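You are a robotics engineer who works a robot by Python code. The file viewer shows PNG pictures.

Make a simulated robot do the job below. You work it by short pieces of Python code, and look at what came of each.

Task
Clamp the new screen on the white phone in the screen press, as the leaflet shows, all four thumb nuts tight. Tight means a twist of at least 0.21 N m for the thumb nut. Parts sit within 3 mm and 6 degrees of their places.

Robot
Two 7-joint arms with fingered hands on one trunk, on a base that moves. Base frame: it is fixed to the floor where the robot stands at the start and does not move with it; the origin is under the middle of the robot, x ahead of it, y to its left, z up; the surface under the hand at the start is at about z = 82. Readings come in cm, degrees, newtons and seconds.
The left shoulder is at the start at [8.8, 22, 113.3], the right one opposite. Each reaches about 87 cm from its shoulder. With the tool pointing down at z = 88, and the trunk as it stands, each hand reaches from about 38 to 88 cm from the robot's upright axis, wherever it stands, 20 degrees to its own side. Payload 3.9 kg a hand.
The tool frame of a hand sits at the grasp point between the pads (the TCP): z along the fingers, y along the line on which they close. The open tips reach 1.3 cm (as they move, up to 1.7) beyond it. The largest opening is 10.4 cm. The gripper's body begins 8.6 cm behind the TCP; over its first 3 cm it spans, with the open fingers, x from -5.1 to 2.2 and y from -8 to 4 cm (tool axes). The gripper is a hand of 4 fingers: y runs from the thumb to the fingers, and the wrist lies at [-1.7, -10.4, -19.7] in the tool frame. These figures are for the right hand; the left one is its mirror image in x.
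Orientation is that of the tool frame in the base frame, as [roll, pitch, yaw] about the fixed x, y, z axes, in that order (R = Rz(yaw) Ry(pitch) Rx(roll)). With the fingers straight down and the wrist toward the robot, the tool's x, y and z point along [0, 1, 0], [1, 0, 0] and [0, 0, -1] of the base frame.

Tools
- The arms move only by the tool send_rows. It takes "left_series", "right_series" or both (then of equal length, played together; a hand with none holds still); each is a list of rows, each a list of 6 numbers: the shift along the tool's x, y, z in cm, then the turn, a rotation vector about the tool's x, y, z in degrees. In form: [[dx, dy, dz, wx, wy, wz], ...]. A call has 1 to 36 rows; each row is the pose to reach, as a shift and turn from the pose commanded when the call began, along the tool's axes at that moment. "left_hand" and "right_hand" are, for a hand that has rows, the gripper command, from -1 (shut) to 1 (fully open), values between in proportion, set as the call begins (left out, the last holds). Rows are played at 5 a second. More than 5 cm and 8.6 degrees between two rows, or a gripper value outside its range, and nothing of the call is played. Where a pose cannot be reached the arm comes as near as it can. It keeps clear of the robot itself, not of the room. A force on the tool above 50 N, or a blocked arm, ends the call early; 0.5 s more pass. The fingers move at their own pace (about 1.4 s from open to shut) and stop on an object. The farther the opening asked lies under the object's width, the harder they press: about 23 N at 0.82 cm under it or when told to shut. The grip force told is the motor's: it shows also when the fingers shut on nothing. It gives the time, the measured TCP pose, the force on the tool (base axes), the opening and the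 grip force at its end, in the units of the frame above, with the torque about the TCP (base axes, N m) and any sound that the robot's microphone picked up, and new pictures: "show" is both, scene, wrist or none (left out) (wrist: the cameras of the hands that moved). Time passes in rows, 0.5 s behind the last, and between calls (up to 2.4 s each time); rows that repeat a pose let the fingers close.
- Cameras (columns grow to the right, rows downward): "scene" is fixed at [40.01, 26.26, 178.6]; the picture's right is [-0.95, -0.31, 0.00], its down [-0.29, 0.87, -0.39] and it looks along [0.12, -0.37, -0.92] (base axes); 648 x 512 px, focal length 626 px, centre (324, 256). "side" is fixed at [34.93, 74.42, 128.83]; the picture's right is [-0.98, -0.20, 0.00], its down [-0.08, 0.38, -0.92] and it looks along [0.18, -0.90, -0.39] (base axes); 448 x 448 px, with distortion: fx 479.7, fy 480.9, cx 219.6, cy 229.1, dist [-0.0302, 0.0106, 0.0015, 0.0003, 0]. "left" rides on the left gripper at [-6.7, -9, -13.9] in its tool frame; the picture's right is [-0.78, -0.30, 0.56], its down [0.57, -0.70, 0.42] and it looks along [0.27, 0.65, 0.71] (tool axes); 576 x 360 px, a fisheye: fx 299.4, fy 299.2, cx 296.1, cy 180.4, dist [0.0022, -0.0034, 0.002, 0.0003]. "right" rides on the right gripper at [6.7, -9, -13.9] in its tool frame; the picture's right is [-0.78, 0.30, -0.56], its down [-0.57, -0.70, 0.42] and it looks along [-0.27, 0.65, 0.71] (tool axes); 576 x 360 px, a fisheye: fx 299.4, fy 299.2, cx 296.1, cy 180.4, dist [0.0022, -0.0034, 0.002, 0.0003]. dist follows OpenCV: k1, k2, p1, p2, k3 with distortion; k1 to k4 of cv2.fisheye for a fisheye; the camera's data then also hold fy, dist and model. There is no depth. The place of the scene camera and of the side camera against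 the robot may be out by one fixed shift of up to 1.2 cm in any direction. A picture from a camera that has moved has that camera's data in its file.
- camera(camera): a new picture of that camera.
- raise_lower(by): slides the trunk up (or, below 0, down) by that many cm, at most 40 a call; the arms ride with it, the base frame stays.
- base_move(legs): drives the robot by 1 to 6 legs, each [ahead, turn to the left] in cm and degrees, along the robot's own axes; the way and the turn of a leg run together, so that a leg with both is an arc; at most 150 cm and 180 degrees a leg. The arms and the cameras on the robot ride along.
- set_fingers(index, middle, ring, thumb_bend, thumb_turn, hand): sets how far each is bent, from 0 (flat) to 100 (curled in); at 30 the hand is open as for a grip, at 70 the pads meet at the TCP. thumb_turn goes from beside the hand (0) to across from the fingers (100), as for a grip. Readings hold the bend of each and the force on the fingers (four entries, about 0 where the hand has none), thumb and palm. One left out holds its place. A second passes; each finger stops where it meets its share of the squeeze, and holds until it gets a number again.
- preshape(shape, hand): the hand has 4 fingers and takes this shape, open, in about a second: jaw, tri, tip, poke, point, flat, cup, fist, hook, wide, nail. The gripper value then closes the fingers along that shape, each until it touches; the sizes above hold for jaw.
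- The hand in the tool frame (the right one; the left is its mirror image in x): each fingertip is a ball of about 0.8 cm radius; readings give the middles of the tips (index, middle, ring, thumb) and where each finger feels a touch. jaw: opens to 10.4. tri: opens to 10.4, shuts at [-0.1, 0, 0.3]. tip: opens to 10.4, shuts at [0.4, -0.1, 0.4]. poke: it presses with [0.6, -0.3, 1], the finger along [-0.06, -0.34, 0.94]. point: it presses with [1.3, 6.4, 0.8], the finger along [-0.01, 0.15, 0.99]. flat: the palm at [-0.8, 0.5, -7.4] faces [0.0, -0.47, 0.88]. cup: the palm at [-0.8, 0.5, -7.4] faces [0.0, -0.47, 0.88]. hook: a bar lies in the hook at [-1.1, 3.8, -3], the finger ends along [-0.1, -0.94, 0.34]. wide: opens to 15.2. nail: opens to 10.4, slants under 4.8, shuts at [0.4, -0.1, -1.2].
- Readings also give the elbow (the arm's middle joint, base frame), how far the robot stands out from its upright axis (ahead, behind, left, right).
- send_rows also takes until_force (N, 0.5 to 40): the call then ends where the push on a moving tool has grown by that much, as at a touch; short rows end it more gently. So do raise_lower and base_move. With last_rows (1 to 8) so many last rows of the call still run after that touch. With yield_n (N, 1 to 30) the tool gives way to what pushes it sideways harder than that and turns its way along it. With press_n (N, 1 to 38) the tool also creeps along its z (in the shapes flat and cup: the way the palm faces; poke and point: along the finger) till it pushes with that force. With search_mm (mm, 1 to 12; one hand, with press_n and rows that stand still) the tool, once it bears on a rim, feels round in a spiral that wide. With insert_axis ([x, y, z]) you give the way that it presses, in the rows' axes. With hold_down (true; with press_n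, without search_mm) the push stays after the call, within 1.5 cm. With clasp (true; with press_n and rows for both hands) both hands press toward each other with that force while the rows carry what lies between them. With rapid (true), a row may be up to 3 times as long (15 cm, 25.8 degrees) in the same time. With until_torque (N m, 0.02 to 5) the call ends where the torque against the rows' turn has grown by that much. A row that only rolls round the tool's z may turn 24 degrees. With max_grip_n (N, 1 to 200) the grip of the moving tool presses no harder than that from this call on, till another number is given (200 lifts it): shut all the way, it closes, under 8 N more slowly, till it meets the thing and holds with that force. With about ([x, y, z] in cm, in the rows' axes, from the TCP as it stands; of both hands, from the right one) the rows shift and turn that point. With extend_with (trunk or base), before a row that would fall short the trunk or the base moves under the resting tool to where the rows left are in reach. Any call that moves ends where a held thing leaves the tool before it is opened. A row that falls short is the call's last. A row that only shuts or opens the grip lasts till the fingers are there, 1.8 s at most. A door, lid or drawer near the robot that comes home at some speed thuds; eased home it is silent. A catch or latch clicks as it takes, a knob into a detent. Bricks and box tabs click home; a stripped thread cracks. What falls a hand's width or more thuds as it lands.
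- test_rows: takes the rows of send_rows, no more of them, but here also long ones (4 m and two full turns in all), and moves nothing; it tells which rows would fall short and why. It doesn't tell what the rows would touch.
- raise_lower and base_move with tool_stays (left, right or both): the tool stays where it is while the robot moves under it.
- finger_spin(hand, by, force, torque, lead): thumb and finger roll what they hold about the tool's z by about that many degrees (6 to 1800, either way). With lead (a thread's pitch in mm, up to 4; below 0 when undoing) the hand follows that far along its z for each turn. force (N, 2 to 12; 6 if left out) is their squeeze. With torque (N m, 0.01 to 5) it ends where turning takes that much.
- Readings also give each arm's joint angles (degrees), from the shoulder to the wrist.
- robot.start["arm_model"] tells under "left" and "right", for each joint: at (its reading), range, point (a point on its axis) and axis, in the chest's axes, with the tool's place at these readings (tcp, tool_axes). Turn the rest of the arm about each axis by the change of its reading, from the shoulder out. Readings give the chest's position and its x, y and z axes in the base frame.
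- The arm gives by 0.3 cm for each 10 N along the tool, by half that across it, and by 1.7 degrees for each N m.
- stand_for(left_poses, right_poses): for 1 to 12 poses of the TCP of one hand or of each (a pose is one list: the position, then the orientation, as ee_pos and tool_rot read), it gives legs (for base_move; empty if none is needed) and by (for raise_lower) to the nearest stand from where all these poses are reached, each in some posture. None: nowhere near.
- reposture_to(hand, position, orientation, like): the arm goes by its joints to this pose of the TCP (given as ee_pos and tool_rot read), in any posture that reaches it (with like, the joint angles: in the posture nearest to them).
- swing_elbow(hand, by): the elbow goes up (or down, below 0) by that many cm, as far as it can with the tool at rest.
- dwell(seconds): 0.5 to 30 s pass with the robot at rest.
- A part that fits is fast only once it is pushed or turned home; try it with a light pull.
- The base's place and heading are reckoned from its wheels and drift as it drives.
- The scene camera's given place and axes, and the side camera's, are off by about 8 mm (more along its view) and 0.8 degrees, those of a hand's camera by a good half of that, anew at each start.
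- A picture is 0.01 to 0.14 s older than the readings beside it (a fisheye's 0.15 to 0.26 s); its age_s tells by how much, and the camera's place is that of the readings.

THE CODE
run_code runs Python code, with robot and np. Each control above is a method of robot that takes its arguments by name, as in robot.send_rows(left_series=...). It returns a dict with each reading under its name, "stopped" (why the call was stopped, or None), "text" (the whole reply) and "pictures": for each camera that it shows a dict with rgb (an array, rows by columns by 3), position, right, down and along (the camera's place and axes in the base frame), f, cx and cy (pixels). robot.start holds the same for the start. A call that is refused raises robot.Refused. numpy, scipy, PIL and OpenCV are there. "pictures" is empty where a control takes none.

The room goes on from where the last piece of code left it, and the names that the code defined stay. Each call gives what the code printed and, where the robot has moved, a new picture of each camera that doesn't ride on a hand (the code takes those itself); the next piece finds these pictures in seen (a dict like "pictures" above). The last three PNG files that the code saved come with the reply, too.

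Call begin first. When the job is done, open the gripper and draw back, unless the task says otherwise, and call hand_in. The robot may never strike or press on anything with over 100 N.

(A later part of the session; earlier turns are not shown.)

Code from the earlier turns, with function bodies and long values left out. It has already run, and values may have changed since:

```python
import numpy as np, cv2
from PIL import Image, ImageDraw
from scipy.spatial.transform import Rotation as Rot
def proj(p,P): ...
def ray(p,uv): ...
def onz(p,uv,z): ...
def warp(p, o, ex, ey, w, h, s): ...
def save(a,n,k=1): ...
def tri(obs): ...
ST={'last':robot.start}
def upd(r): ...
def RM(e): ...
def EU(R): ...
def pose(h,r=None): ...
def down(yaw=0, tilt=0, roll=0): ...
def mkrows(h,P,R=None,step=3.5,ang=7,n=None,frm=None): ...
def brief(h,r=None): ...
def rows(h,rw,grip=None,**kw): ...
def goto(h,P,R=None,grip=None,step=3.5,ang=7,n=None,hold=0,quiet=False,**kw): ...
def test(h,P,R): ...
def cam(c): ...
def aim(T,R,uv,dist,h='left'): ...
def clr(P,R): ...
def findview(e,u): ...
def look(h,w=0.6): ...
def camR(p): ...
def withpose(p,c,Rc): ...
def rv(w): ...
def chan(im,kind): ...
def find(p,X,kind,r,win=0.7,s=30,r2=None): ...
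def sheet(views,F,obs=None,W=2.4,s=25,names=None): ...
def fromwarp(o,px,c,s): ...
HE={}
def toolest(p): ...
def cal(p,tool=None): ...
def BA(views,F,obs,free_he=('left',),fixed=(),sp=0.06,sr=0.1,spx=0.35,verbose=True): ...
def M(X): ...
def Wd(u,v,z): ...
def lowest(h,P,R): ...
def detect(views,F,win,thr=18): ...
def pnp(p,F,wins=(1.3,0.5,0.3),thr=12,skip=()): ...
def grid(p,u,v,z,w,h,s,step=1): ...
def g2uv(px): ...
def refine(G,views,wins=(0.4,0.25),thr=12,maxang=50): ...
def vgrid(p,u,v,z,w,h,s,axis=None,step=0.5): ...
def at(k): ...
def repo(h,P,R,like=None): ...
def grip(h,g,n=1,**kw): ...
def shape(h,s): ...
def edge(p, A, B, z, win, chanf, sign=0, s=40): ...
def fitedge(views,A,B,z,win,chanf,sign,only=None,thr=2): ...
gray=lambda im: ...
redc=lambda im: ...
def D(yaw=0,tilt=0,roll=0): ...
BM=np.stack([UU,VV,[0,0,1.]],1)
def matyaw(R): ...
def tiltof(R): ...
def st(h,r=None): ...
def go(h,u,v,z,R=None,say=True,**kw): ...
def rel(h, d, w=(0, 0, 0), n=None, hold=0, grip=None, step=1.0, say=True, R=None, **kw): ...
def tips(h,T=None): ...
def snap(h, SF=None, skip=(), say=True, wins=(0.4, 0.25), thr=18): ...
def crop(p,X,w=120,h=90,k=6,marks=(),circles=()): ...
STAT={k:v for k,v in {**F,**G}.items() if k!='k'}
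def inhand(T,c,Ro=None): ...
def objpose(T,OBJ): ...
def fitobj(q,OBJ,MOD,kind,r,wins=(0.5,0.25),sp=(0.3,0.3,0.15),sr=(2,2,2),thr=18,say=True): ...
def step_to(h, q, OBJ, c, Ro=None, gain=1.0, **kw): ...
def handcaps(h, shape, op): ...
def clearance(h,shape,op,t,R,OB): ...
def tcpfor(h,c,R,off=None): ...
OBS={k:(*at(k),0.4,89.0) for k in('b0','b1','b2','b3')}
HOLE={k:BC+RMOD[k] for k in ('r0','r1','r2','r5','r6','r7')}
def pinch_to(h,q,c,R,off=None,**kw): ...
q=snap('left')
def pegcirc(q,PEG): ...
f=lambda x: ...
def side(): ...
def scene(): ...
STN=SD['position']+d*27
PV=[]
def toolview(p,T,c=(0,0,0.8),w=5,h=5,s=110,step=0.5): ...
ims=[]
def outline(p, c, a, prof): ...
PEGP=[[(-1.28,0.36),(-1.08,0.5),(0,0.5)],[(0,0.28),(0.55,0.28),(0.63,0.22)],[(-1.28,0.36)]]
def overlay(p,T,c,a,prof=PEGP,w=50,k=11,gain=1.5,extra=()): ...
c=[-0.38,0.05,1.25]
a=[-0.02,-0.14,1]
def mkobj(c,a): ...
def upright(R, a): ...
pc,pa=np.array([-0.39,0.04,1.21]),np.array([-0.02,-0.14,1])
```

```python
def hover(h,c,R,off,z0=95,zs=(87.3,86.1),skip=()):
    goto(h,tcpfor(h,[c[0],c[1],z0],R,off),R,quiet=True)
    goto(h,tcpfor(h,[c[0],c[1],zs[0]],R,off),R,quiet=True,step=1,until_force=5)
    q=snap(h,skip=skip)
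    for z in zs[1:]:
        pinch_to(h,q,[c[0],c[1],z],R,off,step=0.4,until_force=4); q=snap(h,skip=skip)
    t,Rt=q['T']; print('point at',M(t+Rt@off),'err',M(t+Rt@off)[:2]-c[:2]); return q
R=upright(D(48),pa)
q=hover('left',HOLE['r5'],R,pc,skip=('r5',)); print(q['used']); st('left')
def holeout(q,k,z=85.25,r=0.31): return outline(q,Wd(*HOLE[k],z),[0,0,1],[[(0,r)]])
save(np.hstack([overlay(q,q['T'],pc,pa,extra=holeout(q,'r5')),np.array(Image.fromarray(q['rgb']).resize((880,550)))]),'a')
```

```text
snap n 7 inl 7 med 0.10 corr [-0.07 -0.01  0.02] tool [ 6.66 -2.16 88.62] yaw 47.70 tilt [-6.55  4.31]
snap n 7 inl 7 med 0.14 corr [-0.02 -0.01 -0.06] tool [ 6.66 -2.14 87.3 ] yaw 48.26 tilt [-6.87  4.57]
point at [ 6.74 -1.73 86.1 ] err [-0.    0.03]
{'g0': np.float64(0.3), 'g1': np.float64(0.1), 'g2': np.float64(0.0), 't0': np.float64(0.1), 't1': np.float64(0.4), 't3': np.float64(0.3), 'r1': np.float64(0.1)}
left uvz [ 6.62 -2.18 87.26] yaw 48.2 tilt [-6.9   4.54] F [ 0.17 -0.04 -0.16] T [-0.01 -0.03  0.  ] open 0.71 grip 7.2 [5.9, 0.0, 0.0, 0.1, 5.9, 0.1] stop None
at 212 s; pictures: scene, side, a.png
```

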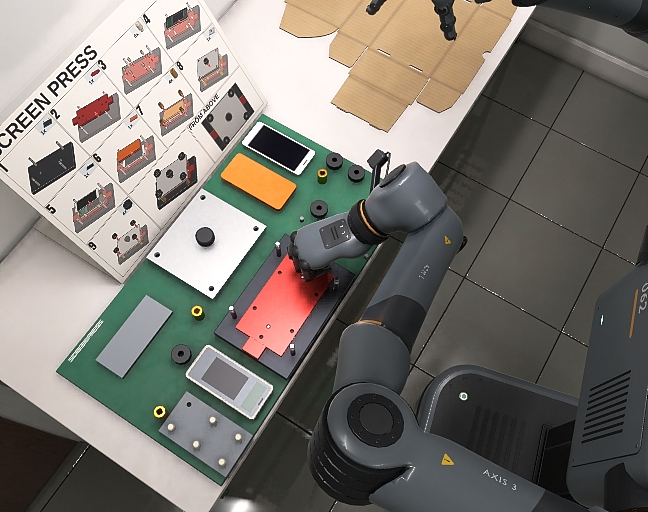

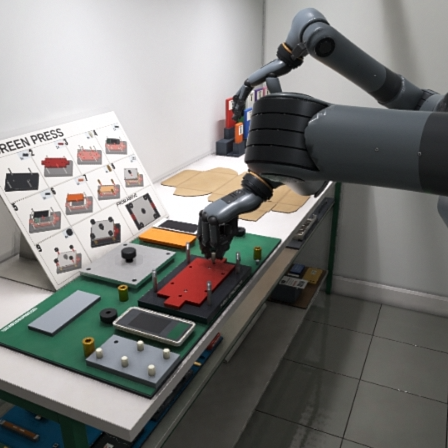

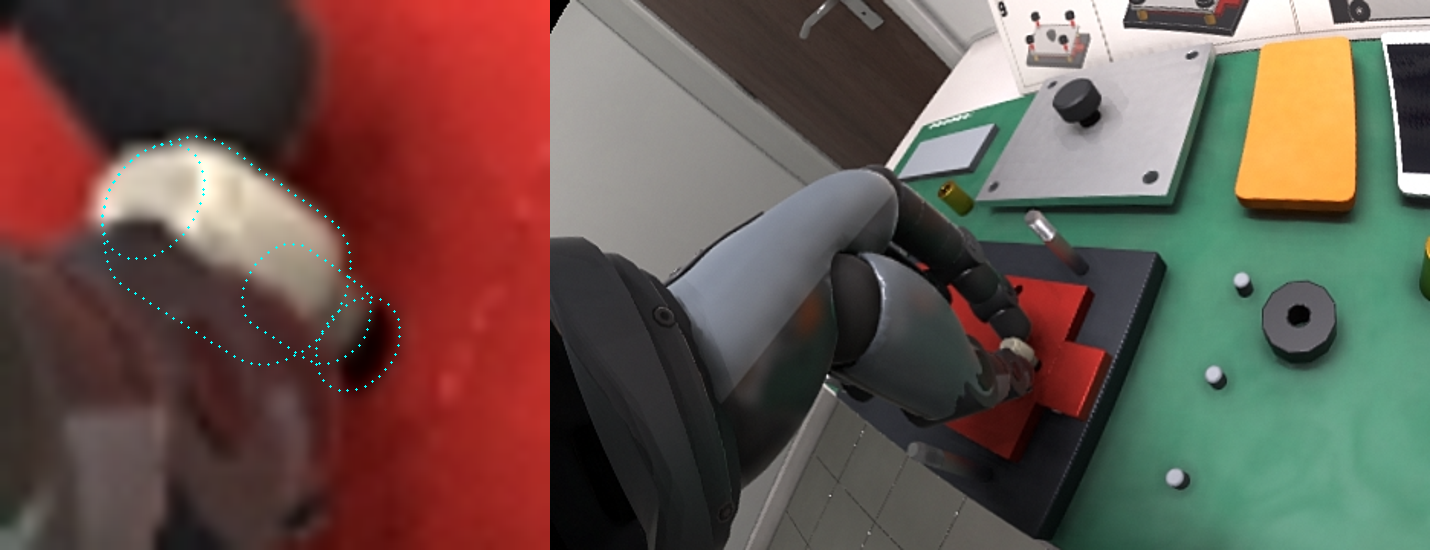

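```python
rel('left',[0,-0.01,-0.9],step=0.05,until_force=2.5)
q=snap('left',skip=('r5',)); t,Rt=q['T']; print('shoulder at',M(t+Rt@pc)); st('left'); print(ST['last']['left_touch'])
save(overlay(q,q['T'],pc,pa,extra=holeout(q,'r5')),'a')
```

```text
left uvz [ 6.75 -1.99 86.79] yaw 48.2 tilt [-6.9   4.54] F [ 0.11 -1.72  1.3 ] T [ 0.02  0.01 -0.01] open 0.71 grip 6.8 [6.0, 0.0, 0.0, 0.0, 6.3, 0.0] stop stopped in row 12 (left hand): the force on the tool changed by as much as was asked; the commanded pose now lies on the row's line, as far along as the tool got
snap n 6 inl 6 med 0.15 corr [-0.02 -0.05  0.06] tool [ 6.69 -2.13 86.93] yaw 48.27 tilt [-6.88  4.59]
shoulder at [ 6.78 -1.72 85.74]
left uvz [ 6.74 -1.98 86.79] yaw 48.2 tilt [-6.9   4.54] F [ 0.35 -0.48  0.73] T [-0.04 -0.02 -0.02] open 0.71 grip 7.1 [5.9, 0.0, 0.0, 0.0, 6.6, 0.2] stop None
[[-0.62, 0.75, 0.32], None, None, [-0.22, -0.38, 0.29]]
at 216 s; pictures: scene, side, a.png
```

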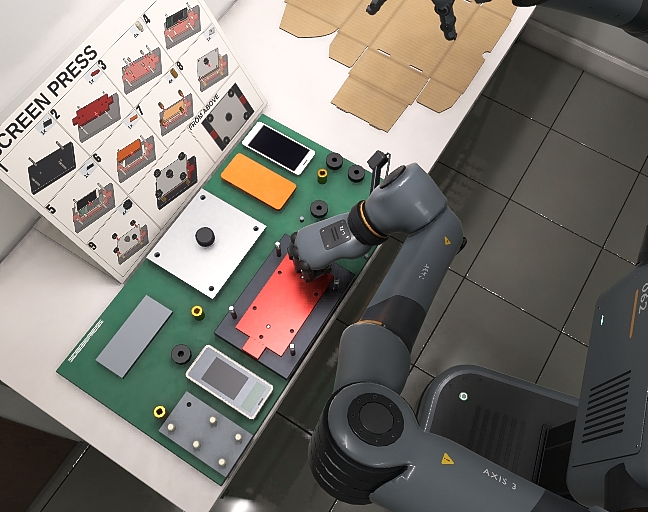

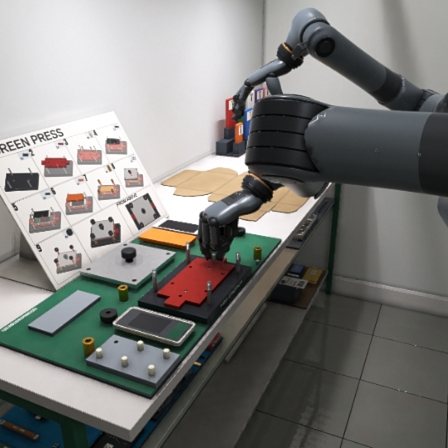

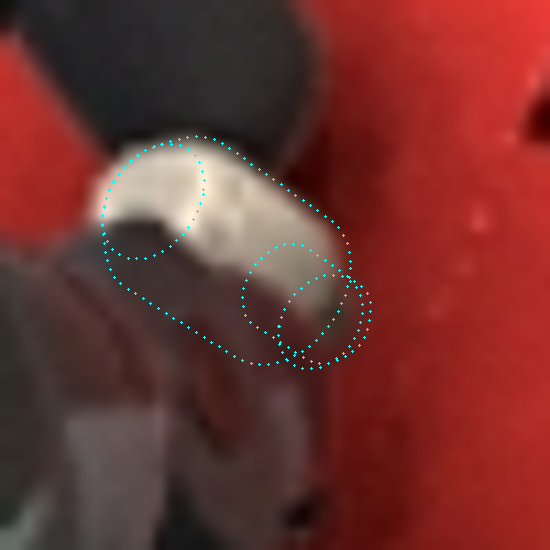

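```python
rel('left',[0,-0.05,0],n=1,hold=3)
rel('left',[0,0,-0.5],step=0.04,until_force=3)
q=snap('left',skip=('r5',)); t,Rt=q['T']; print('shoulder at',M(t+Rt@pc)); st('left'); print(ST['last']['left_touch'])
save(overlay(q,q['T'],pc,pa,extra=holeout(q,'r5')),'a')
```

```text
left uvz [ 6.63 -2.07 86.97] yaw 48.3 tilt [-6.92  4.67] F [0.24 0.05 1.  ] T [-0.03 -0.02  0.02] open 0.71 grip 6.8 [5.9, 0.0, 0.0, 0.0, 7.1, 0.1] stop None
left uvz [ 6.69 -2.04 86.85] yaw 48.2 tilt [-6.9   4.54] F [ 1.25 -0.93  0.5 ] T [0.   0.   0.01] open 0.71 grip 7.1 [5.9, 0.0, 0.1, 0.0, 7.2, 0.0] stop stopped in row 9 (left hand): the force on the tool changed by as much as was asked; the commanded pose now lies on the row's line, as far along as the tool got
snap n 6 inl 6 med 0.11 corr [ 0.04 -0.03  0.  ] tool [ 6.61 -2.13 86.86] yaw 48.26 tilt [-6.82  4.63]
shoulder at [ 6.7  -1.71 85.66]
left uvz [ 6.65 -2.1  86.83] yaw 48.3 tilt [-6.92  4.67] F [ 0.86 -0.68  2.3 ] T [-0.02 -0.01  0.01] open 0.71 grip 7.0 [6.2, 0.0, 0.0, 0.1, 6.8, 0.1] stop None
[[-0.57, 0.66, 0.36], None, None, [-0.22, -0.23, 0.29]]
at 220 s; pictures: scene, side, a.png
```

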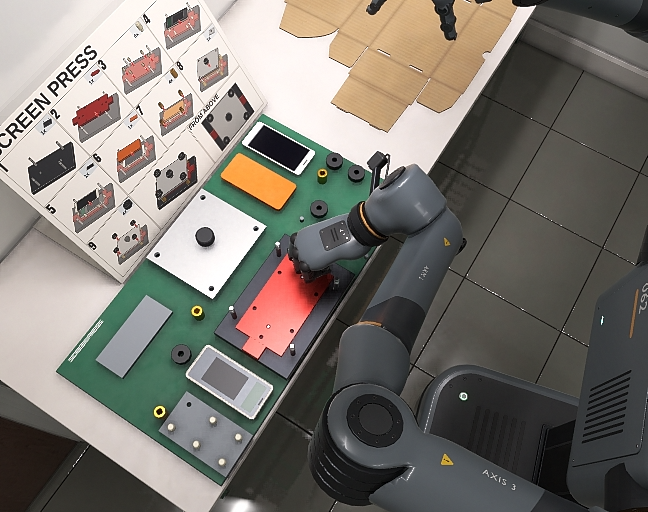

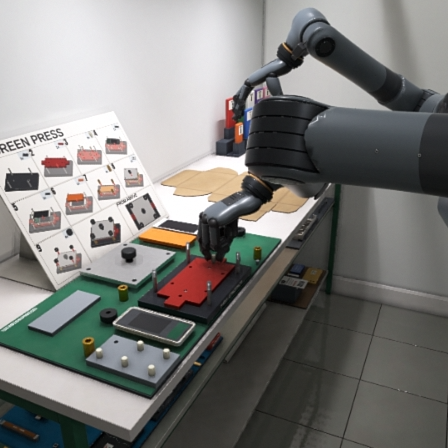

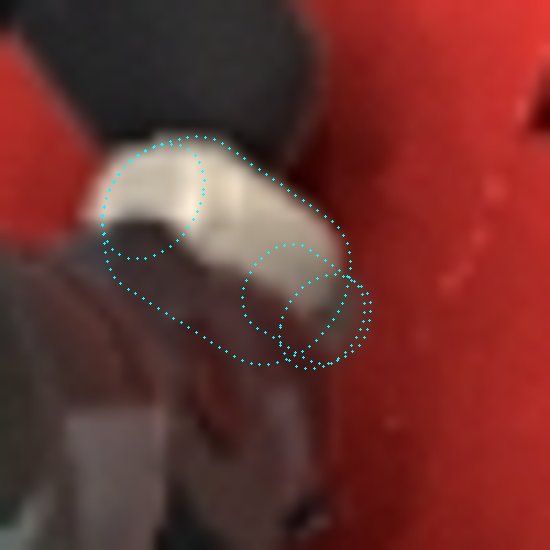

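```python
for i in range(3):
    r=rel('left',[0.037,-0.034,0],n=1,hold=5)
    if r['left_mean force'][2]<0.7: break
```

```text
left uvz [ 6.61 -2.06 86.78] yaw 48.1 tilt [-6.82  4.48] F [ 0.48 -0.5   1.18] T [0.   0.   0.04] open 0.71 grip 7.1 [6.1, 0.0, 0.0, 0.0, 6.6, 0.0] stop None
left uvz [ 6.61 -2.06 86.78] yaw 48.1 tilt [-6.82  4.48] F [-0.04 -0.11  1.16] T [-0.05 -0.02 -0.02] open 0.71 grip 7.2 [6.1, 0.0, 0.0, 0.1, 6.6, 0.0] stop None
left uvz [ 6.72 -2.17 86.74] yaw 48.2 tilt [-6.83  4.61] F [-0.05  0.46  2.24] T [ 0.04  0.01 -0.01] open 0.71 grip 6.6 [6.7, 0.0, 0.0, 0.0, 6.0, 0.1] stop None
at 224 s; pictures: scene, side
```

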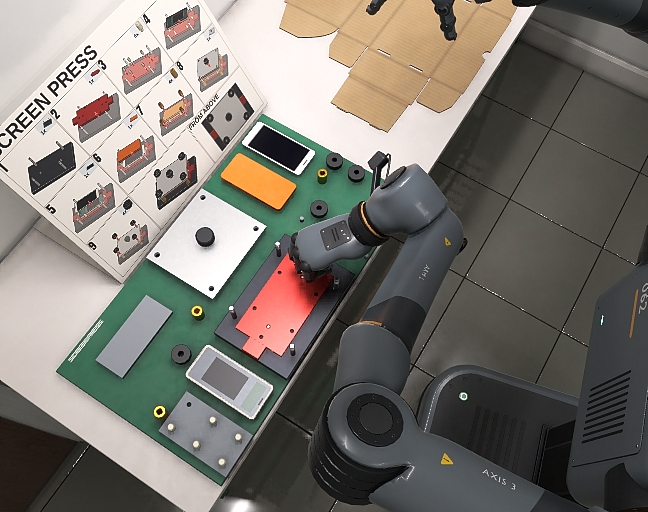

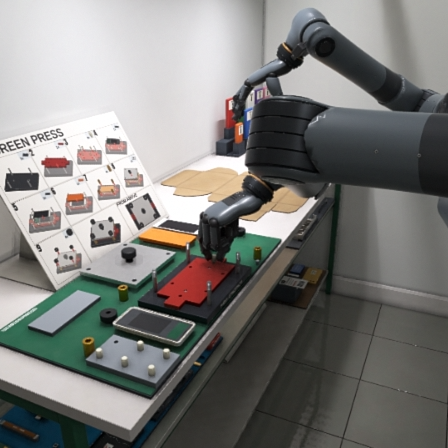

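```python
rel('left',[-0.01,0.02,0],n=1,hold=3)
for i in range(4):
    r=rel('left',[0,0,-0.07],n=2,hold=4); print(r['left_touch'],r['left_fingertips'][0],r['left_fingertips'][3])
    if r['left_mean force'][2]>6: break
q=snap('left',skip=('r5',)); t,Rt=q['T']; print('shoulder at',M(t+Rt@pc))
p=side()
save(np.hstack([overlay(q,q['T'],pc,pa,extra=holeout(q,'r5')),overlay(p,q['T'],pc,pa,w=25,k=22,extra=holeout(p,'r5'))]),'a')
```

```text
left uvz [ 6.73 -2.16 86.76] yaw 48.2 tilt [-6.9   4.54] F [0.03 0.06 1.31] T [-0.01  0.02  0.  ] open 0.71 grip 6.9 [6.6, 0.0, 0.0, 0.0, 6.2, 0.1] stop None
left uvz [ 6.75 -2.16 86.73] yaw 48.2 tilt [-6.83  4.61] F [-0.17  0.26  2.32] T [0.04 0.01 0.  ] open 0.71 grip 7.4 [6.7, 0.1, 0.0, 0.0, 6.1, 0.0] stop None
[[-0.61, 0.72, 0.3], None, None, [-0.23, -0.31, 0.33]] [-0.88, 1.12, 0.51] [0.03, -0.89, 0.31]
left uvz [ 6.78 -2.19 86.94] yaw 48.2 tilt [-6.83  4.61] F [-0.17 -0.19  3.8 ] T [0.01 0.02 0.03] open 0.76 grip 7.0 [6.4, 0.0, 0.1, 0.0, 6.2, 0.0] stop None
[[-0.64, 0.64, 0.36], None, None, [-0.18, -0.15, 0.25]] [-0.81, 1.21, 0.4] [0.15, -0.84, 0.15]
left uvz [ 6.77 -2.19 86.93] yaw 48.2 tilt [-6.83  4.61] F [-0.35  0.11  3.21] T [0.02 0.   0.02] open 0.76 grip 6.5 [6.3, 0.0, 0.0, 0.0, 6.1, 0.0] stop None
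[[-0.59, 0.73, 0.26], None, None, [-0.19, -0.19, 0.33]] [-0.81, 1.21, 0.4] [0.15, -0.84, 0.15]
left uvz [ 6.75 -2.11 86.81] yaw 48.2 tilt [-6.83  4.61] F [ 0.18 -0.17  3.84] T [ 0.01 -0.02  0.  ] open 0.76 grip 6.8 [6.2, 0.0, 0.2, 0.1, 6.6, 0.0] stop None
[[-0.65, 0.7, 0.32], None, None, [-0.21, -0.21, 0.27]] [-0.81, 1.21, 0.4] [0.15, -0.84, 0.15]
snap n 6 inl 6 med 0.07 corr [ 0.02 -0.04 -0.04] tool [ 6.69 -2.17 86.75] yaw 48.27 tilt [-6.84  4.66]
shoulder at [ 6.77 -1.76 85.56]
at 231 s; pictures: scene, side, a.png
```

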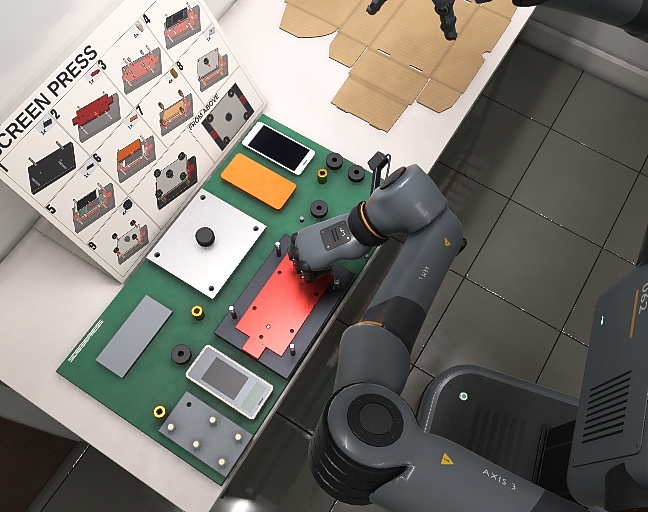

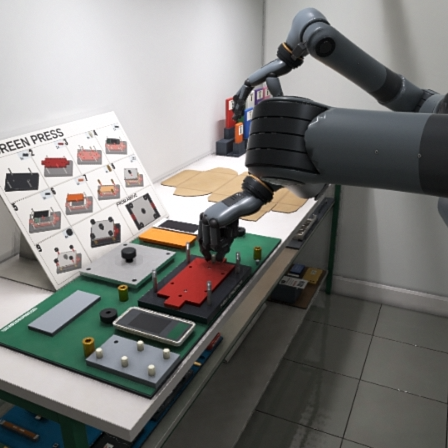

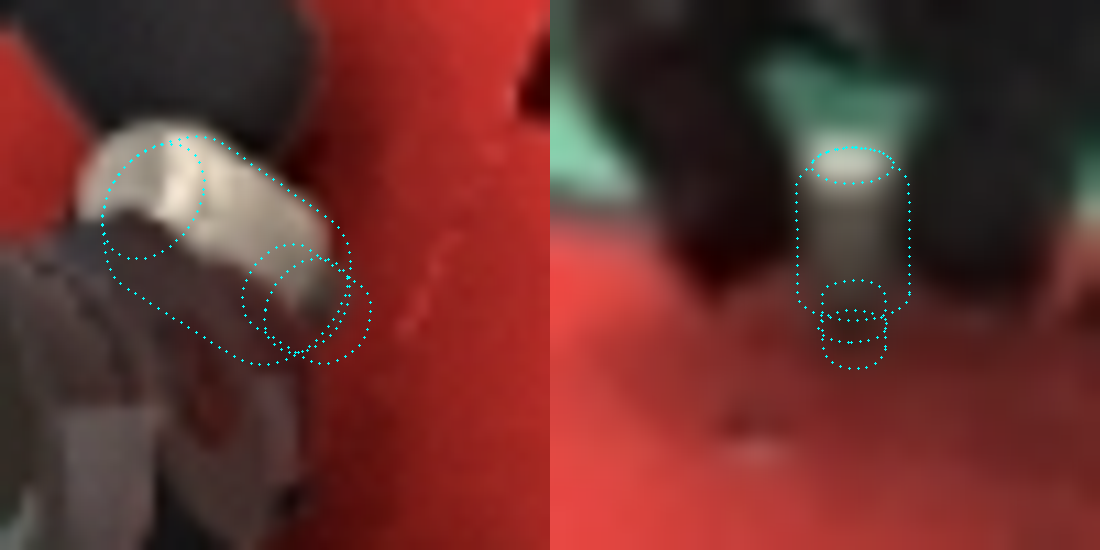

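```python
ims=[]
for i in range(5):
    r=rel('left',[0,0,-0.1],n=2,hold=4); print(r['left_touch'],r['left_fingertips'][0],r['left_fingertips'][3])
    q=snap('left',skip=('r5',),say=False); t,Rt=q['T']; print('  tool',M(t))
    ims.append(crop(q,Wd(*HOLE['r5'],85.7),w=45,h=45,k=7,circles=[(Wd(*HOLE['r5'],86.53),0.36),(Wd(*HOLE['r5'],85.25),0.5,(255,255,0))]))
    if r['left_mean force'][2]>7.5: break
save(np.hstack(ims),'a')
```

```text
left uvz [ 6.77 -2.14 86.79] yaw 48.1 tilt [-6.91  4.83] F [0.36 0.33 5.37] T [ 0.03 -0.   -0.02] open 0.51 grip 6.6 [6.8, 0.0, 0.0, 0.1, 6.6, 0.0] stop None
[[-0.61, 0.84, 0.41], None, None, [-0.24, -0.26, 0.28]] [-0.81, 1.21, 0.4] [-0.03, -0.62, 0.2]
  tool [ 6.71 -2.2  86.71]
left uvz [ 6.67 -2.3  86.61] yaw 48.1 tilt [-6.91  4.83] F [ 0.68 -0.28  5.63] T [-0.01 -0.01 -0.01] open 0.5 grip 7.3 [6.6, 0.1, 0.0, 0.0, 7.0, 0.1] stop None
[[-0.64, 0.77, 0.4], None, None, [-0.18, -0.16, 0.31]] [-0.81, 1.21, 0.4] [-0.03, -0.62, 0.2]
  tool [ 6.7  -2.17 86.65]
left uvz [ 6.65 -2.32 86.58] yaw 48.2 tilt [-6.84  4.9 ] F [0.05 0.34 7.28] T [ 0.01 -0.01 -0.01] open 0.5 grip 7.4 [7.3, 0.1, 0.1, 0.0, 8.8, 0.1] stop None
[[-0.6, 0.88, 0.46], None, None, [-0.3, -0.37, 0.53]] [-0.81, 1.21, 0.4] [-0.03, -0.75, 0.29]
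  tool [ 6.69 -2.19 86.62]
left uvz [ 6.65 -2.33 86.56] yaw 48.2 tilt [-6.84  4.9 ] F [0.48 0.4  9.52] T [-0.   -0.04  0.03] open 0.5 grip 6.5 [7.5, 0.0, 0.0, 0.0, 11.2, 0.1] stop None
[[-0.59, 0.73, 0.38], None, None, [-0.29, -0.38, 0.63]] [-0.81, 1.21, 0.4] [0.0, -0.64, 0.15]
  tool [ 6.69 -2.2  86.61]
at 238 s; pictures: scene, side, a.png
```

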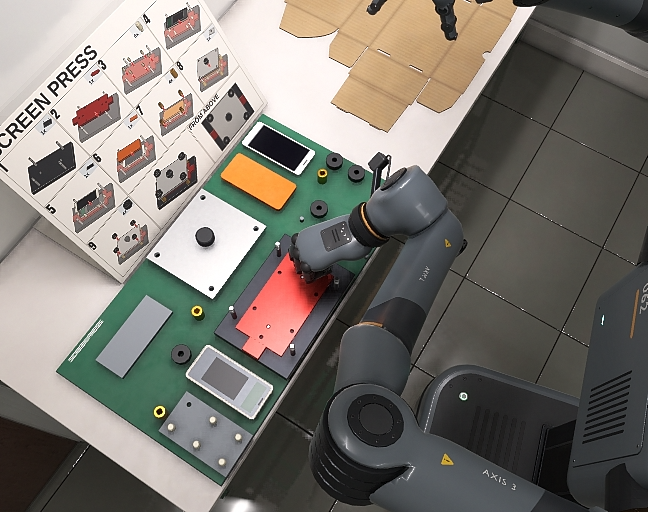

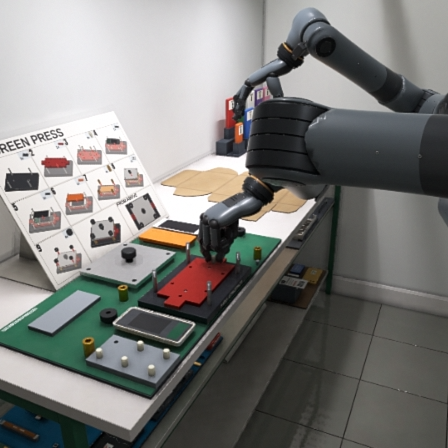

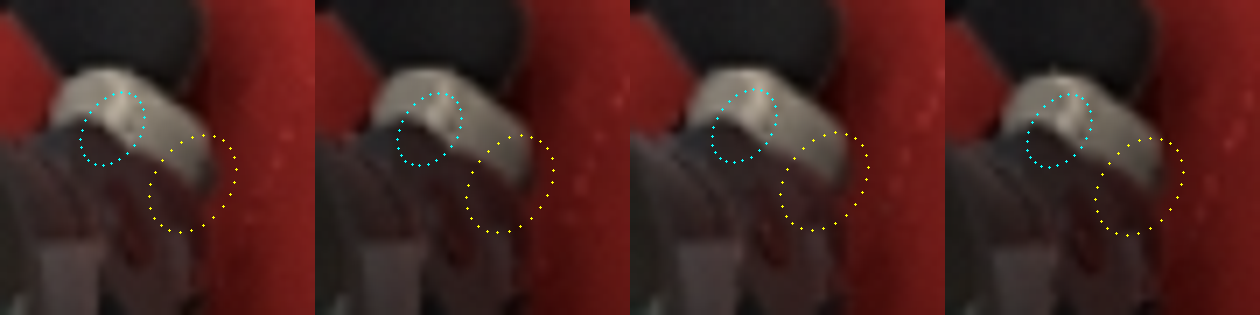

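```python
rel('left',[0,0,0.38],n=4,hold=3)
rel('left',[0,0,0],n=1,hold=5,grip=-0.6)
q=snap('left',skip=('r5',))
a=crop(q,Wd(*HOLE['r5'],85.7),w=50,h=50,k=10,circles=[(Wd(*HOLE['r5'],86.53),0.36),(Wd(*HOLE['r5'],85.25),0.5,(255,255,0))])
rel('left',[0,0,3],step=0.5)
q=snap('left',skip=('r5',))
b=crop(q,Wd(*HOLE['r5'],85.7),w=50,h=50,k=10,circles=[(Wd(*HOLE['r5'],86.53),0.36),(Wd(*HOLE['r5'],85.25),0.5,(255,255,0))])
p=side(); c=crop(p,Wd(*HOLE['r5'],85.7),w=25,h=25,k=20,circles=[(Wd(*HOLE['r5'],86.53),0.36),(Wd(*HOLE['r5'],85.25),0.5,(255,255,0))])
save(np.hstack([a,b,c]),'a')
```

```text
left uvz [ 6.75 -2.18 86.7 ] yaw 48.3 tilt [-6.92  4.67] F [0.56 0.43 3.16] T [ 0.03 -0.   -0.03] open 0.5 grip 7.4 [6.9, 0.1, 0.0, 0.1, 6.4, 0.0] stop None
left uvz [ 6.63 -2.29 86.56] yaw 48.3 tilt [-6.77  4.53] F [0.02 0.19 1.67] T [-0.03 -0.02 -0.02] open 1.94 grip 0.1 [0.0, 0.0, 0.0, 0.1, 0.4, 0.1] stop None
snap n 6 inl 6 med 0.13 corr [-0.03  0.01  0.04] tool [ 6.63 -2.27 86.55] yaw 48.28 tilt [-6.81  4.62]
left uvz [ 6.64 -2.28 89.52] yaw 48.3 tilt [-6.92  4.67] F [-0.19 -0.05 -0.3 ] T [0.01 0.   0.02] open 1.9 grip 0.1 [0.1, 0.0, 0.0, 0.0, 0.0, 0.0] stop None
snap n 8 inl 8 med 0.08 corr [-0.02  0.03  0.  ] tool [ 6.6  -2.17 89.53] yaw 48.26 tilt [-6.93  4.63]
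at 244 s; pictures: scene, side, a.png
```

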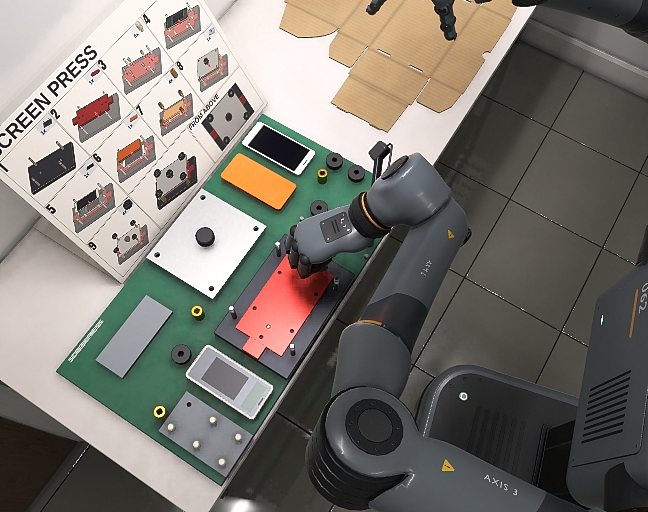

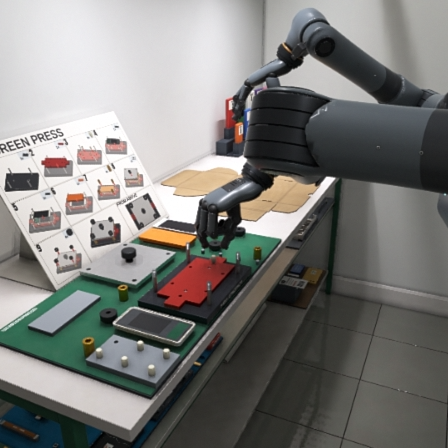

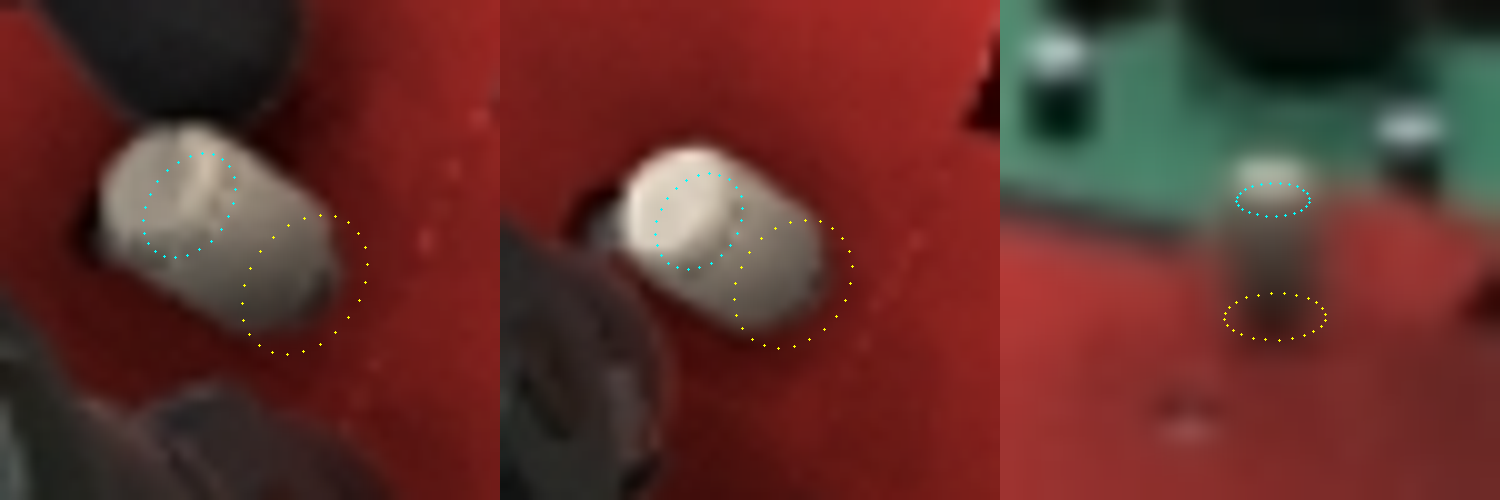

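```python
rel('left',[0,0,4],step=1,say=False)
r=shape('left','poke'); print(r['left_fingertips'],r['left_bend']); print(r['text'][:300])
POKE=np.array(r['left_fingertips'][0])
R=D(48)
q=hover('left',HOLE['r5'],R,POKE,z0=93,zs=(89,88.3),skip=('r5',))
p=side()
tp=q['T'][0]+q['T'][1]@POKE
save(np.hstack([crop(q,tp,w=100,h=100,k=6,marks=[tp],circles=[(Wd(*HOLE['r5'],86.9),0.36)]),crop(p,tp,w=75,h=75,k=8,marks=[tp],circles=[(Wd(*HOLE['r5'],86.9),0.36)])]),'a')
```

```text
[[-0.66, -0.62, 0.16], [1.03, -0.34, -4.05], [2.98, -0.69, -4.82], [-1.82, 0.27, -3.41]] [73.0, 90.0, 91.0, 100.0, 84.0]
clock: 246.8
left_ee_pos: [52.27, -8.87, 93.51]
left_tool_rot: [171.7, -1.2, 124.9]
left_ft_force: [0.2, -0.6, -0.8]
left_torque: [-0.01, 0.04, 0.01]
left_opening: 0.0
left_gripper_force: 0.2
left_shape: poke
left_bend: [73.0, 90.0, 91.0, 100.0, 84.0]
left_finger forces: [0.0, 0.1, 0.0, 0.1, 0.0, 0.
snap n 9 inl 9 med 0.13 corr [-0.09 -0.07 -0.03] tool [ 5.7  -1.97 89.32] yaw 47.90 tilt [ 0.2  -0.17]
snap n 9 inl 9 med 0.18 corr [ 0.03 -0.04  0.03] tool [ 5.85 -1.79 88.44] yaw 47.89 tilt [ 0.24 -0.17]
point at [ 6.75 -1.72 88.28] err [0.01 0.03]
at 252 s; pictures: scene, side, a.png
```

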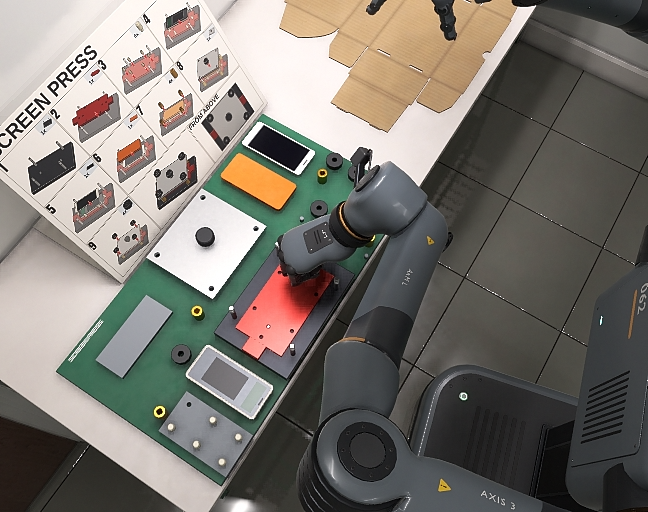

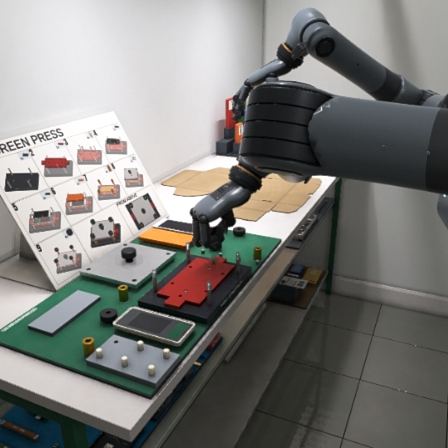

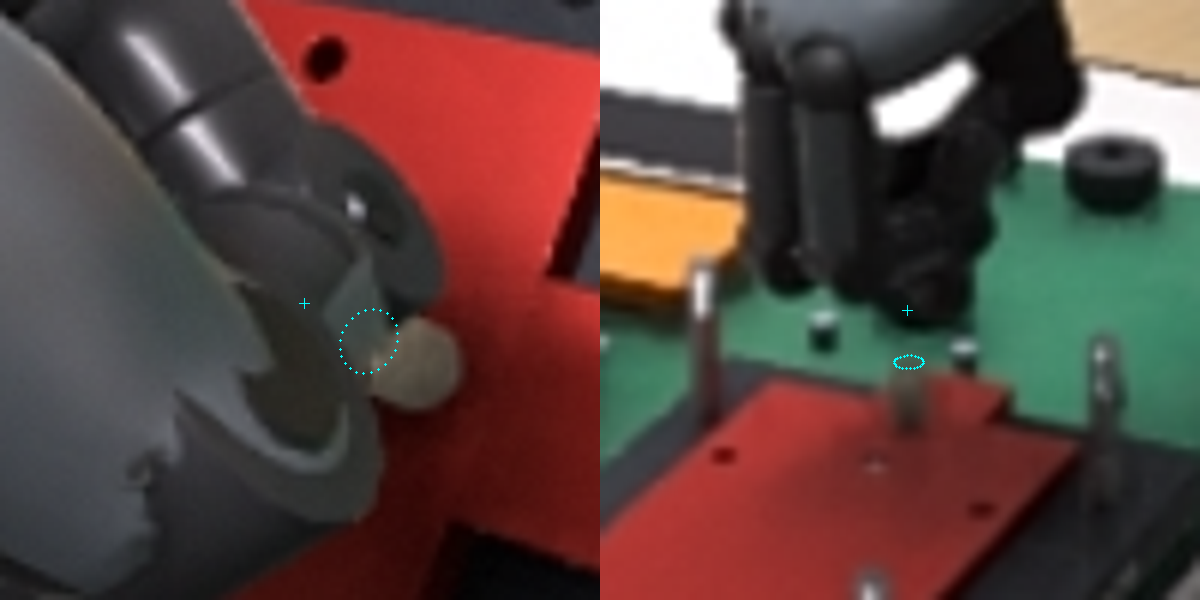

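```python
PK=np.array([-0.63,-0.45,1.0])
pinch_to('left',q,[*HOLE['r5'],87.2],R,PK)
r=rel('left',[0,0,-0.6],step=0.05,until_force=2.5); print(r.get('left_touch'))
for i in range(12):
    r=rel('left',[0,0,-0.12],n=2,hold=2,say=False); t,Rt=pose('left')
    print(M(t),BM.T@np.array(r['left_mean force']),r['left_fingertips'][0],r.get('left_touch',[0])[0])
    if r['left_mean force'][2]>16: break
```

```text
left uvz [ 5.98 -1.92 87.46] yaw 47.9 tilt [-0.56 -0.03] F [-0.03 -0.73  0.  ] T [0.01 0.02 0.  ] open 0.0 grip 0.1 [0.1, 0.0, 0.0, 0.0, 0.0, 0.0] stop None
None
[ 5.99 -1.88 87.34] [-0.08  0.02 -0.08] [-0.49, -1.5, -0.43] 0
[ 6.   -1.85 87.29] [-0.17 -0.29 -0.07] [-0.49, -1.5, -0.43] 0
[ 5.94 -1.97 87.31] [-0.33 -0.03 -0.04] [-0.49, -1.5, -0.43] 0
[ 6.02 -1.92 87.12] [ 0.34 -0.18  0.2 ] [-0.49, -1.5, -0.43] 0
[ 5.97 -1.94 86.92] [ 0.3  -0.04  0.1 ] [-0.49, -1.5, -0.43] 0
[ 5.93 -1.86 86.83] [0.08 0.02 0.13] [-0.49, -1.5, -0.43] 0
[ 5.85 -1.85 86.69] [-0.34 -0.09 -0.21] [-0.49, -1.5, -0.43] 0
[ 6.18 -1.99 86.56] [ 1.   -0.85  1.63] [-0.61, -1.23, -0.24] [-0.52, -0.47, -0.01]
[ 6.22 -2.06 86.81] [ 3.6  -4.12  4.98] [-0.52, -0.96, -0.07] [-0.56, -0.11, 0.12]
[ 6.37 -2.02 86.66] [ 4.92 -5.42  6.2 ] [-0.52, -0.96, -0.07] [-0.59, 0.08, -0.11]
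[ 6.47 -2.12 86.73] [ 6.23 -7.97  8.5 ] [-0.63, -0.61, 0.07] [-0.6, 0.23, 0.15]
[ 6.56 -2.17 86.56] [ 6.7  -7.71  8.88] [-0.61, -0.53, 0.11] [-0.66, 0.18, 0.17]
at 271 s; pictures: scene, side
```

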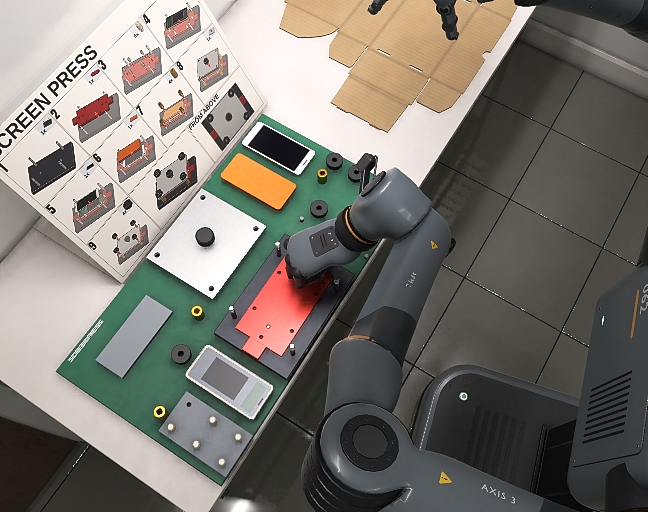

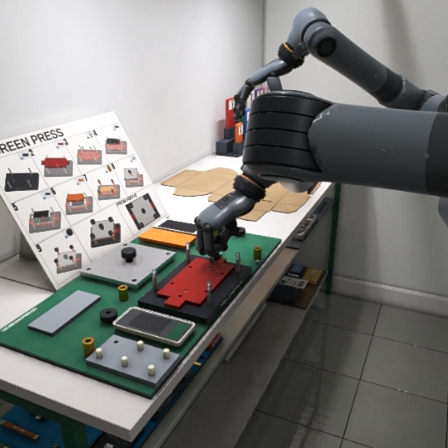

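```python
rel('left',[0,0,1.2],step=0.2,hold=2)
r=rel('left',[0,0,5],step=1); print(r['left_fingertips'],r['left_bend'])
r=grip('left',1,6); print(r['left_fingertips'],r['left_bend'])
shape('left','tip'); r=grip('left',-0.58,6); print(r['left_fingertips'],r['left_bend'])
q=snap('left',skip=('r5',)); print(q['used'])
b=crop(q,Wd(*HOLE['r5'],85.7),w=50,h=50,k=10,circles=[(Wd(*HOLE['r5'],86.53),0.36),(Wd(*HOLE['r5'],85.25),0.5,(255,255,0))])
p=side(); c=crop(p,Wd(*HOLE['r5'],85.7),w=25,h=25,k=20,circles=[(Wd(*HOLE['r5'],86.53),0.36),(Wd(*HOLE['r5'],85.25),0.5,(255,255,0))])
save(np.hstack([b,c]),'a')
```

```text
left uvz [ 5.93 -1.97 87.36] yaw 47.9 tilt [-0.5   0.05] F [ 0.31 -0.24  0.23] T [0.01 0.   0.  ] open 0.0 grip 0.1 [0.0, 0.0, 0.1, 0.0, 0.0, 0.0] stop None
left uvz [ 6.15 -2.   92.29] yaw 47.9 tilt [-0.5   0.05] F [-0.27 -0.17 -0.9 ] T [-0.03  0.02 -0.01] open 0.0 grip 0.1 [0.0, 0.0, 0.0, 0.0, 0.1, 0.0] stop None
[[-0.69, 0.0, 0.28], [1.08, -0.35, -4.64], [3.03, -0.63, -5.43], [-0.7, -0.4, -3.92]] [71.0, 93.0, 95.0, 100.0, 100.0]
[[-0.69, 0.0, 0.28], [1.08, -0.35, -4.64], [3.03, -0.63, -5.43], [-0.7, -0.4, -3.92]] [71.0, 93.0, 95.0, 100.0, 100.0]
[[-0.75, 1.83, 0.38], [1.08, -0.35, -4.64], [3.03, -0.63, -5.43], [0.02, -1.91, 0.27]] [62.0, 93.0, 95.0, 62.0, 100.0]
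snap n 10 inl 8 med 0.18 corr [-0.04 -0.02 -0.  ] tool [ 6.04 -1.99 92.29] yaw 47.88 tilt [-0.48 -0.  ]
{'g0': np.float64(0.2), 'g1': np.float64(0.2), 'g2': np.float64(0.0), 't0': np.float64(0.1), 't1': np.float64(0.2), 't2': np.float64(0.1), 't3': np.float64(0.2), 's2': np.float64(0.8), 'b1': np.float64(0.2), 'r1': np.float64(2.7)}
at 281 s; pictures: scene, side, a.png
```

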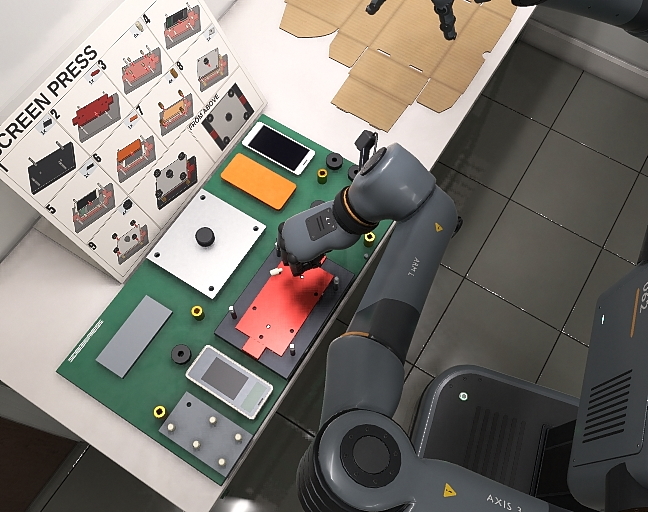

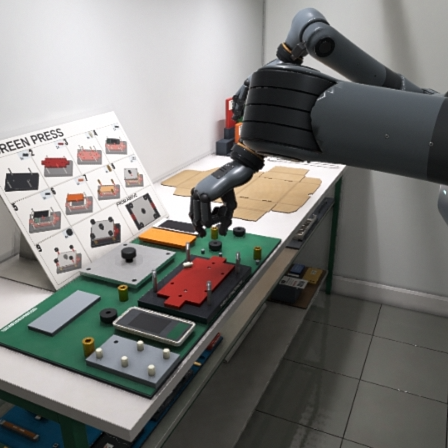

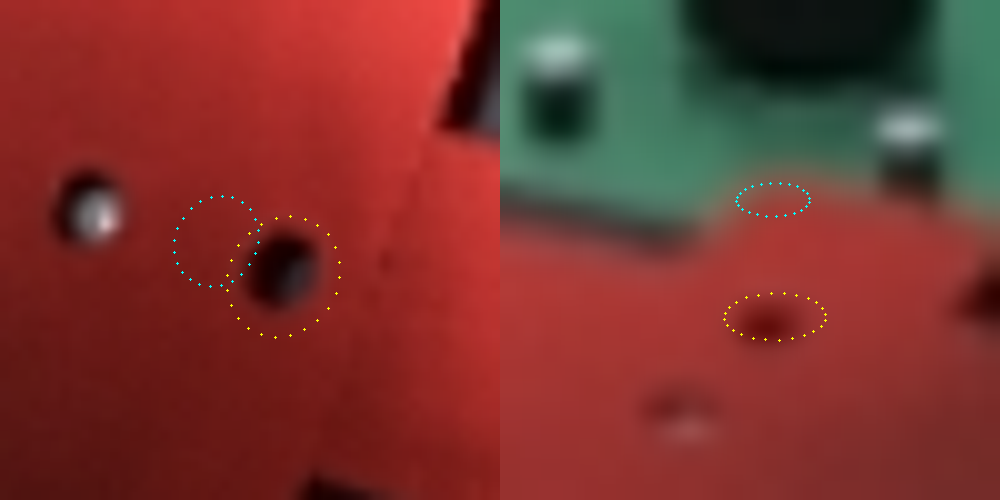

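```python
STAT.pop('r1',None)
rel('left',[0,0,4],step=1,say=False)
p=scene(); X=onz(p,(275,271),85.75); print(M(X))
R=D(10); goto('left',aim(X,R,(420,200),25),R,quiet=True); st('left')
qa=snap('left'); p=scene()
R=D(-50); goto('left',aim(X,R,(420,200),25),R,quiet=True); st('left')
qb=snap('left')
u,v,_=M(X)
save(np.hstack([grid(x,u,v,85.75,6,6,80,0.5) for x in (qa,qb,p)]),'a')
```

```text
[ 3.13  2.21 85.75]
left uvz [-3.95 -0.9  94.41] yaw 10.0 tilt [-0.03  0.2 ] F [ 0.7  -0.34 -0.4 ] T [-0.02  0.01 -0.03] open 2.25 grip 0.0 [0.0, 0.1, 0.2, 0.0, 0.1, 0.0] stop None
snap n 14 inl 13 med 0.17 corr [-0.04 -0.04 -0.01] tool [-3.97 -0.9  94.44] yaw 10.04 tilt [-0.11  0.17]
left uvz [-2.98  6.97 94.38] yaw -50.2 tilt [ 0.35 -0.1 ] F [ 0.9   0.11 -0.6 ] T [-0.04  0.    0.  ] open 2.25 grip 0.0 [0.0, 0.0, 0.1, 0.0, 0.0, 0.1] stop None
snap n 15 inl 15 med 0.27 corr [0.09 0.01 0.  ] tool [-2.93  6.85 94.34] yaw -50.12 tilt [ 0.34 -0.18]
at 287 s; pictures: scene, side, a.png
```

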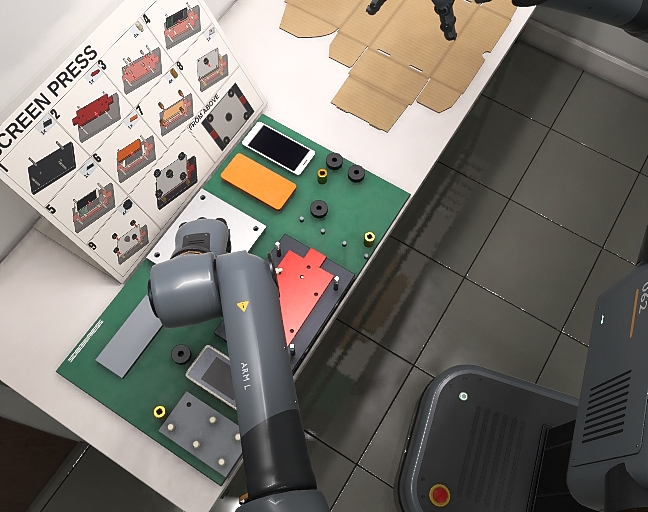

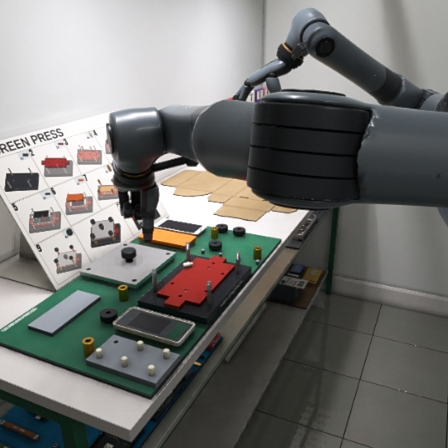

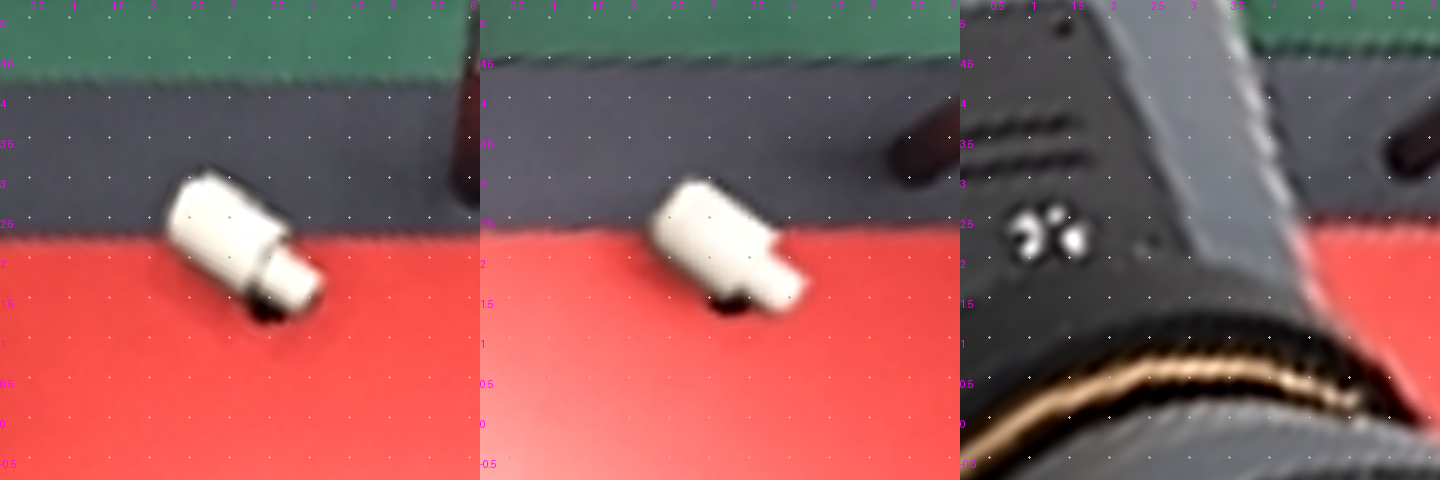

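```python
def drawcaps(p,T,H,k=4,box=None):
    t,R=T; im=Image.fromarray(np.clip(p['rgb']*1.6,0,255).astype(np.uint8)); box=box or (0,0,im.width,im.height)
    im=im.crop(box); im=im.resize((im.width*k,im.height*k),Image.BICUBIC); d=ImageDraw.Draw(im)
    for x in H:
        X=t+R@x[:3]; c=(proj(p,X)-box[:2]+0.5)*k; r=x[3]*p['f']/((X-p['position'])@p['along'])*k
        d.ellipse([c[0]-r,c[1]-r,c[0]+r,c[1]+r],outline=(0,255,255))
    return np.array(im)
H=handcaps('left','tip',0.7); H=H[[i for i in range(len(H)) if i%7 in (0,6)]]
H=np.vstack([H,[[*HE['left'][0],2.0],[1.7,-10.4,-19.7,4.5]]])
save(np.hstack([drawcaps(PV[i][0],PV[i][1],H,2,(60,0,448,330)) for i in (0,1)]),'a',1.1)
```

```text
at 287 s; pictures: a.png
```

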